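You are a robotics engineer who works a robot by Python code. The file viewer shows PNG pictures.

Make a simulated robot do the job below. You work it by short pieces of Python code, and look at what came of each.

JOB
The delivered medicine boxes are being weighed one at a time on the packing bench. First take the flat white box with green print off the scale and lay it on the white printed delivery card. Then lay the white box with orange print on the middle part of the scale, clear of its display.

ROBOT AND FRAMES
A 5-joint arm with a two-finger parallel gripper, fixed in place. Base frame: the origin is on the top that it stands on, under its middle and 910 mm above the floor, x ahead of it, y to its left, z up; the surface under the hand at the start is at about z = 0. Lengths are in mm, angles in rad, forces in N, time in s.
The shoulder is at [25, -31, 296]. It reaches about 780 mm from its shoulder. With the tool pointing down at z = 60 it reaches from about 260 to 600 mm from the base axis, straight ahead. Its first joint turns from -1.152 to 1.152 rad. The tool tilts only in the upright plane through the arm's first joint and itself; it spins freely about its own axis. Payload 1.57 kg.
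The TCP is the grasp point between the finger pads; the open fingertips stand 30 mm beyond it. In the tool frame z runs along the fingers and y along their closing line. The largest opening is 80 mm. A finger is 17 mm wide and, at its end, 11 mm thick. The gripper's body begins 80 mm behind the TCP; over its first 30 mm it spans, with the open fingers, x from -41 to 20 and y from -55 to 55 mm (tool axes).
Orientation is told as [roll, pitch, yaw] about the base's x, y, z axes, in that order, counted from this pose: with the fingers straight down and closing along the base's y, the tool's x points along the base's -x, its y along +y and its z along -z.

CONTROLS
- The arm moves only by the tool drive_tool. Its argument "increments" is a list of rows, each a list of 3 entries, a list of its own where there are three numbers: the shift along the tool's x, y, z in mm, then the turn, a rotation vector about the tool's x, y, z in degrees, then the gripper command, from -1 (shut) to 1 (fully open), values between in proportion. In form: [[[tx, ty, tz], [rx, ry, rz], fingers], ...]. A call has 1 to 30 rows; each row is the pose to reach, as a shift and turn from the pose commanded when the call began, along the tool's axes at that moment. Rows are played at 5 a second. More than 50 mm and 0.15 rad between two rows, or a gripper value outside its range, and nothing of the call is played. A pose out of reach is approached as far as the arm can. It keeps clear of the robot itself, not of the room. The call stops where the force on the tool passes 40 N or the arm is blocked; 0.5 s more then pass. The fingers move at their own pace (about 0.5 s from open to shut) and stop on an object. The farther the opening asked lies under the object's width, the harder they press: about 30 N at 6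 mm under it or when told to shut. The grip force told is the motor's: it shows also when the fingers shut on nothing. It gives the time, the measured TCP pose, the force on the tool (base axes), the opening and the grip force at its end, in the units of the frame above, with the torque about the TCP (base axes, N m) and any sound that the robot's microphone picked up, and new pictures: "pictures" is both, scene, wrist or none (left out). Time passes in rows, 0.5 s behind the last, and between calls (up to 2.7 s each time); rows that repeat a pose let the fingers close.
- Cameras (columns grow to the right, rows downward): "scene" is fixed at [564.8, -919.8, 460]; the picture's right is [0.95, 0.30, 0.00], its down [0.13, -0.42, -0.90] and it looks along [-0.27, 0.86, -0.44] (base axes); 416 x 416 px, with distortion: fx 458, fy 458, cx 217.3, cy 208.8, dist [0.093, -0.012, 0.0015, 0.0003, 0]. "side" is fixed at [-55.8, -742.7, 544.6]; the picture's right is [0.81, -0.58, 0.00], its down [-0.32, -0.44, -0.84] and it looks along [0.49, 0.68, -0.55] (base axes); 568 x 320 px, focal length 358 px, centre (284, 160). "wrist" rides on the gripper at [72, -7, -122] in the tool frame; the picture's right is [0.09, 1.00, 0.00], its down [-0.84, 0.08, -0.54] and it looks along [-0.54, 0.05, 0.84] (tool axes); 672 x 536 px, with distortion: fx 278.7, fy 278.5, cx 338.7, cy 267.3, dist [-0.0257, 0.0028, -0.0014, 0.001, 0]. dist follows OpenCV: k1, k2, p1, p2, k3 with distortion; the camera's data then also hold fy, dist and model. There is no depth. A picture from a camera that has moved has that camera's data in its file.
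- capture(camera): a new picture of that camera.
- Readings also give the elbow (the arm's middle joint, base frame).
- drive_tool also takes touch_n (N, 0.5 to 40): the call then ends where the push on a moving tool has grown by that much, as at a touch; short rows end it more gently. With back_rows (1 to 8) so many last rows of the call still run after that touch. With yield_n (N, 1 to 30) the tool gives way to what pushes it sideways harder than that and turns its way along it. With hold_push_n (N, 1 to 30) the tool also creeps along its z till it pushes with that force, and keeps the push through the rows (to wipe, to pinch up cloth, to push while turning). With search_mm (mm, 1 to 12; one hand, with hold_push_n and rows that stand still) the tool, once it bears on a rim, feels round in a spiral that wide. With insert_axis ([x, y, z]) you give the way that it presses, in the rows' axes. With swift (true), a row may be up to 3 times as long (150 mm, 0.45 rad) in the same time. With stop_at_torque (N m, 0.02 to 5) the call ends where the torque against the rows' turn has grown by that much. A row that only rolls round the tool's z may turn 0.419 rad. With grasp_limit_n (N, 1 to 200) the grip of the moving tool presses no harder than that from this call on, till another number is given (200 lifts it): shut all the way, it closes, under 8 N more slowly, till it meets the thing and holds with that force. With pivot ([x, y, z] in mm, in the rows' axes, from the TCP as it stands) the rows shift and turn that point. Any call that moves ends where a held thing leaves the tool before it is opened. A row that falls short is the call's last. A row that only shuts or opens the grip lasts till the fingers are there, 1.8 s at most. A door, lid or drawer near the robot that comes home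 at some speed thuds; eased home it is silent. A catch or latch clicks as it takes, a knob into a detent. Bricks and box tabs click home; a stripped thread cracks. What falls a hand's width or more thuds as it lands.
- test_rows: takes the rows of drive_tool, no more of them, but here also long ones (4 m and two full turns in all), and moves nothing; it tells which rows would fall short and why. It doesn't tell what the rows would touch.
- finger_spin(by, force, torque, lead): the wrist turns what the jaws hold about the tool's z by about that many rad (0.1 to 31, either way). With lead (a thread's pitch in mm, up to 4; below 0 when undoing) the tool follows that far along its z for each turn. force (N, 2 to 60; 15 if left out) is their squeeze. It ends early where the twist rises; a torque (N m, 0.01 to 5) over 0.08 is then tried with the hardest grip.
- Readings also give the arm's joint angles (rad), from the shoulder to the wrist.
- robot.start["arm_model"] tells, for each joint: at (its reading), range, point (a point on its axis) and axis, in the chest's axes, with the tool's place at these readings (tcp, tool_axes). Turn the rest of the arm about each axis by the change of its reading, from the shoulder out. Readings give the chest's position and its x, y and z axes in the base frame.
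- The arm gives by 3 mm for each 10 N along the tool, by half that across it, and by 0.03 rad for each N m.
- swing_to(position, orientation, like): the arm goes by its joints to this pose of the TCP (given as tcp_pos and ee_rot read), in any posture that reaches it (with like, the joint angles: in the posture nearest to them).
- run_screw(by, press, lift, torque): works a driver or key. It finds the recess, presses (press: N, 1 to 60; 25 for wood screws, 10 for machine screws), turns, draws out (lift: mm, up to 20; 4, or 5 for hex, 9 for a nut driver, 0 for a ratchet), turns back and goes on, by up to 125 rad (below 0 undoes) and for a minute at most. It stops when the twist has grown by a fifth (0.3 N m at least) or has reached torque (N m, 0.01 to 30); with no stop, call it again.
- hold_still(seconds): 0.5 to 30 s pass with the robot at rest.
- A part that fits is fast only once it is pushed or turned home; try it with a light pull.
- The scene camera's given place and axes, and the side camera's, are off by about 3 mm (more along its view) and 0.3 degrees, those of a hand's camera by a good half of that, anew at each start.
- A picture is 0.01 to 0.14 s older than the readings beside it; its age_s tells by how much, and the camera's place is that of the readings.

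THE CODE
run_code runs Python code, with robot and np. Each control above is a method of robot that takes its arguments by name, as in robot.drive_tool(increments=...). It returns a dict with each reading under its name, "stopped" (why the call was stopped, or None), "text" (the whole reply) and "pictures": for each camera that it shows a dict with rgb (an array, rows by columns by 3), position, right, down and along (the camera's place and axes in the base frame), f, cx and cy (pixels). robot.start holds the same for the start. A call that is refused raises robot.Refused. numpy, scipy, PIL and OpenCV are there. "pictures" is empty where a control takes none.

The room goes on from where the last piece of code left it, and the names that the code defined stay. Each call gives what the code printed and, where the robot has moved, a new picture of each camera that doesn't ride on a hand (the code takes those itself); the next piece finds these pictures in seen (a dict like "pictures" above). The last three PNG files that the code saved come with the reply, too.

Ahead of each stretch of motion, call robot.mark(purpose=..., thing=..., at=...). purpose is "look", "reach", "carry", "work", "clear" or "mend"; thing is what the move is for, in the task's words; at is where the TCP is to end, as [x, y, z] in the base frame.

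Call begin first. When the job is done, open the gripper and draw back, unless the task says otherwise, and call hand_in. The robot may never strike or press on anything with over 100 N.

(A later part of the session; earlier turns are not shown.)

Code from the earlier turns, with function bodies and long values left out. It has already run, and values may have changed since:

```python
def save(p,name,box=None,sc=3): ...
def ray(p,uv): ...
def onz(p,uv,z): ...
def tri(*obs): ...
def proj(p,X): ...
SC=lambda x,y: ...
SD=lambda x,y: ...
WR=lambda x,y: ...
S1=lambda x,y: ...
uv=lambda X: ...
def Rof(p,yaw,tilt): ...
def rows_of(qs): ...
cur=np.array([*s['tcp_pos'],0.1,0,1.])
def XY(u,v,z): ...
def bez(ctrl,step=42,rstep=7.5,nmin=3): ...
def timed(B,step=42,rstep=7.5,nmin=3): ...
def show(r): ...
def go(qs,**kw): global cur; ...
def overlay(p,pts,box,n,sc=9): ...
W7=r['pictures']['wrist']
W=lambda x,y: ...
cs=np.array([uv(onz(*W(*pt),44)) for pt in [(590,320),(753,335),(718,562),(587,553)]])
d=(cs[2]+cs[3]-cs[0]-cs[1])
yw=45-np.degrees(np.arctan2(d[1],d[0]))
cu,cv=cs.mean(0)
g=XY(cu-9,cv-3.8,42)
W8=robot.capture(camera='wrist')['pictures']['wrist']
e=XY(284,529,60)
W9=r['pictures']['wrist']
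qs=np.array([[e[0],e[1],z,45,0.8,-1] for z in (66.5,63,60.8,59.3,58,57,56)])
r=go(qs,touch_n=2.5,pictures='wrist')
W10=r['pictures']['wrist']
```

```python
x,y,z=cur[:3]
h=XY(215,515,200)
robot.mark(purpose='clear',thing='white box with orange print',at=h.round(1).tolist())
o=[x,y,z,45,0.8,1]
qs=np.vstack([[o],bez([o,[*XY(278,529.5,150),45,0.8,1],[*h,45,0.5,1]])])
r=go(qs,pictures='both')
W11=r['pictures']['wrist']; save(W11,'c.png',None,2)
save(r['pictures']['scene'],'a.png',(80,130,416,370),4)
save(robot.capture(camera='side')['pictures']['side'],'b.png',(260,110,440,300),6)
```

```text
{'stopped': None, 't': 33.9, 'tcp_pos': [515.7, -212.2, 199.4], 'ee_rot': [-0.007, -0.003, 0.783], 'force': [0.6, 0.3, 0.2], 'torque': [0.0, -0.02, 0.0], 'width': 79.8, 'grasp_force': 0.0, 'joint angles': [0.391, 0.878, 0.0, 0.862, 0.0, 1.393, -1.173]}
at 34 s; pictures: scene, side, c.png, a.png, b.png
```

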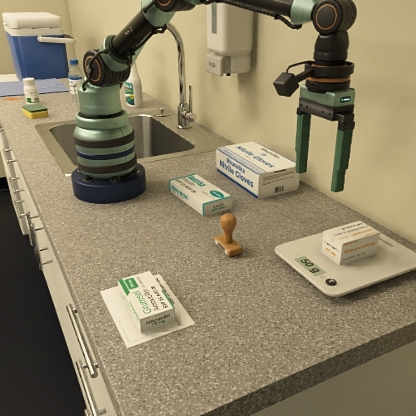

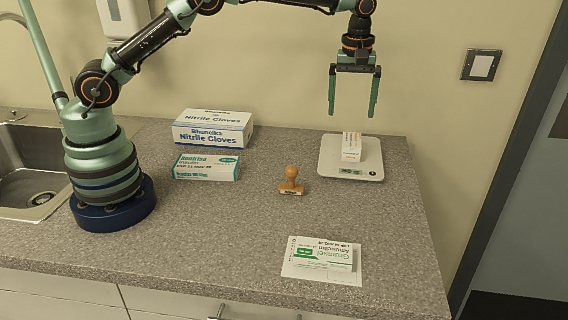

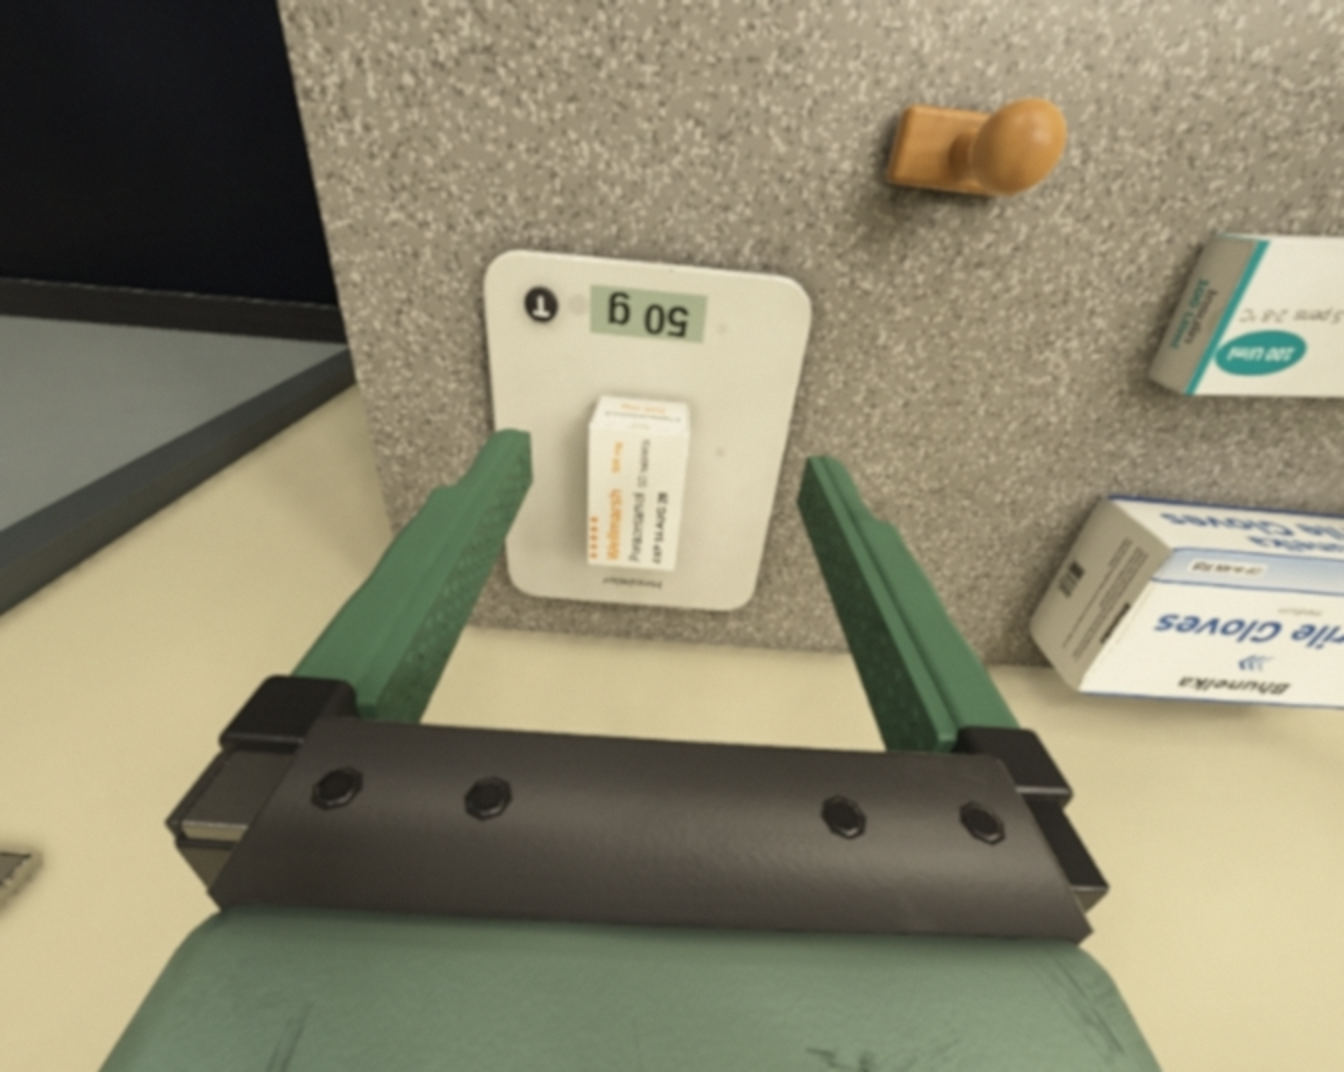

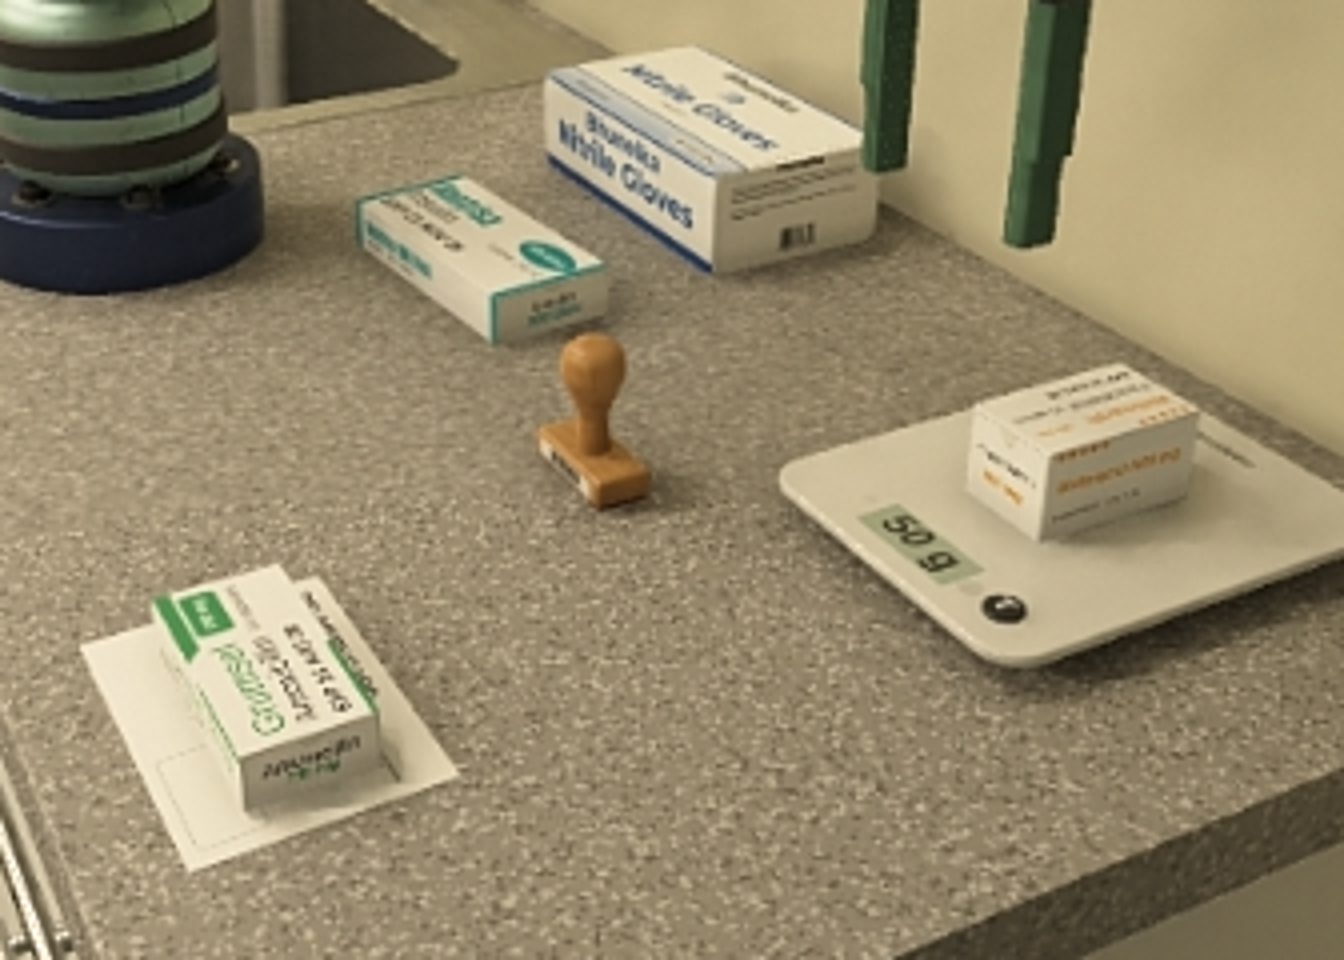

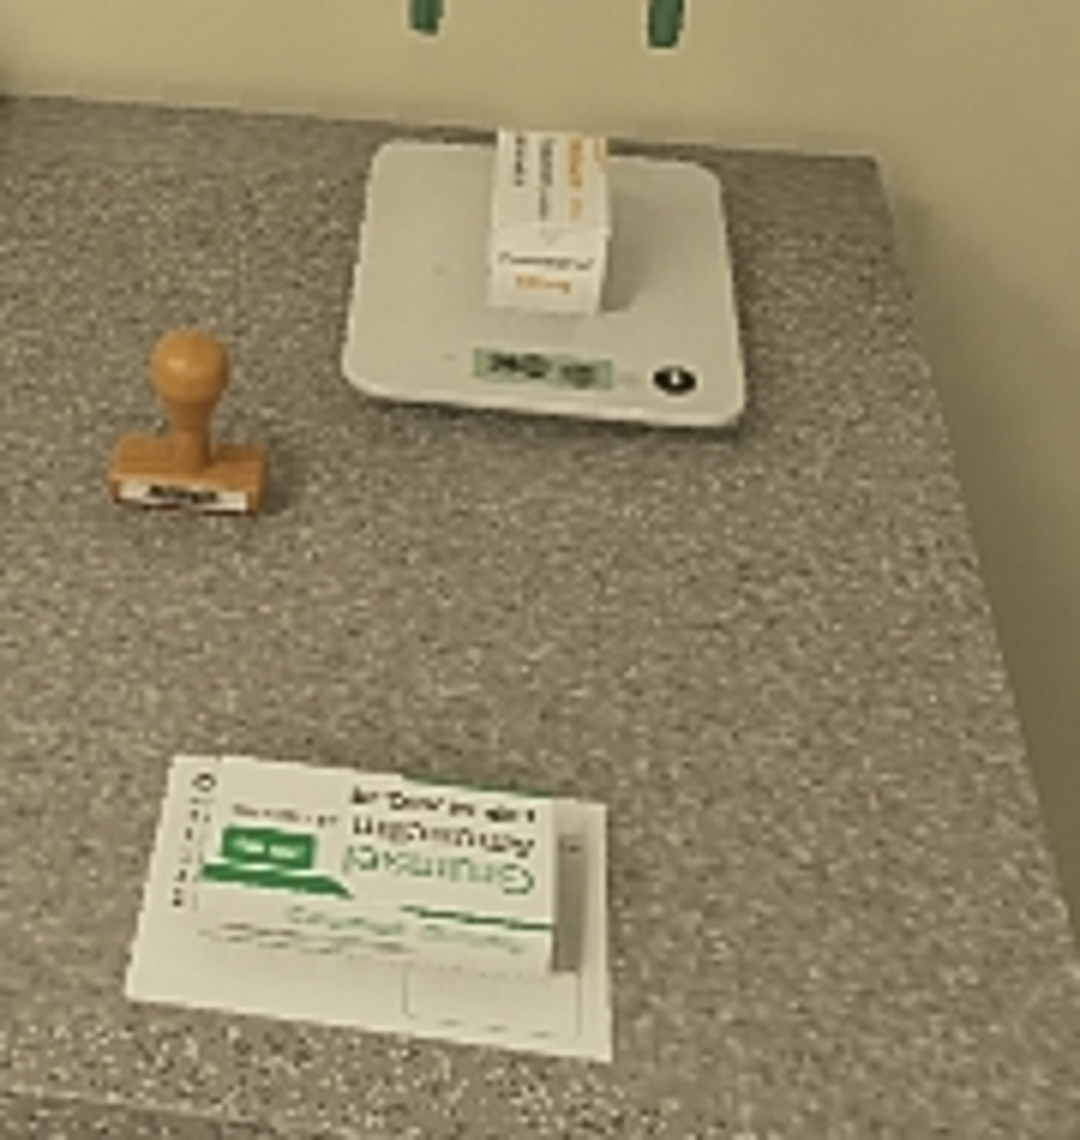

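Request:
hand_in()

```text
Handed in.
```

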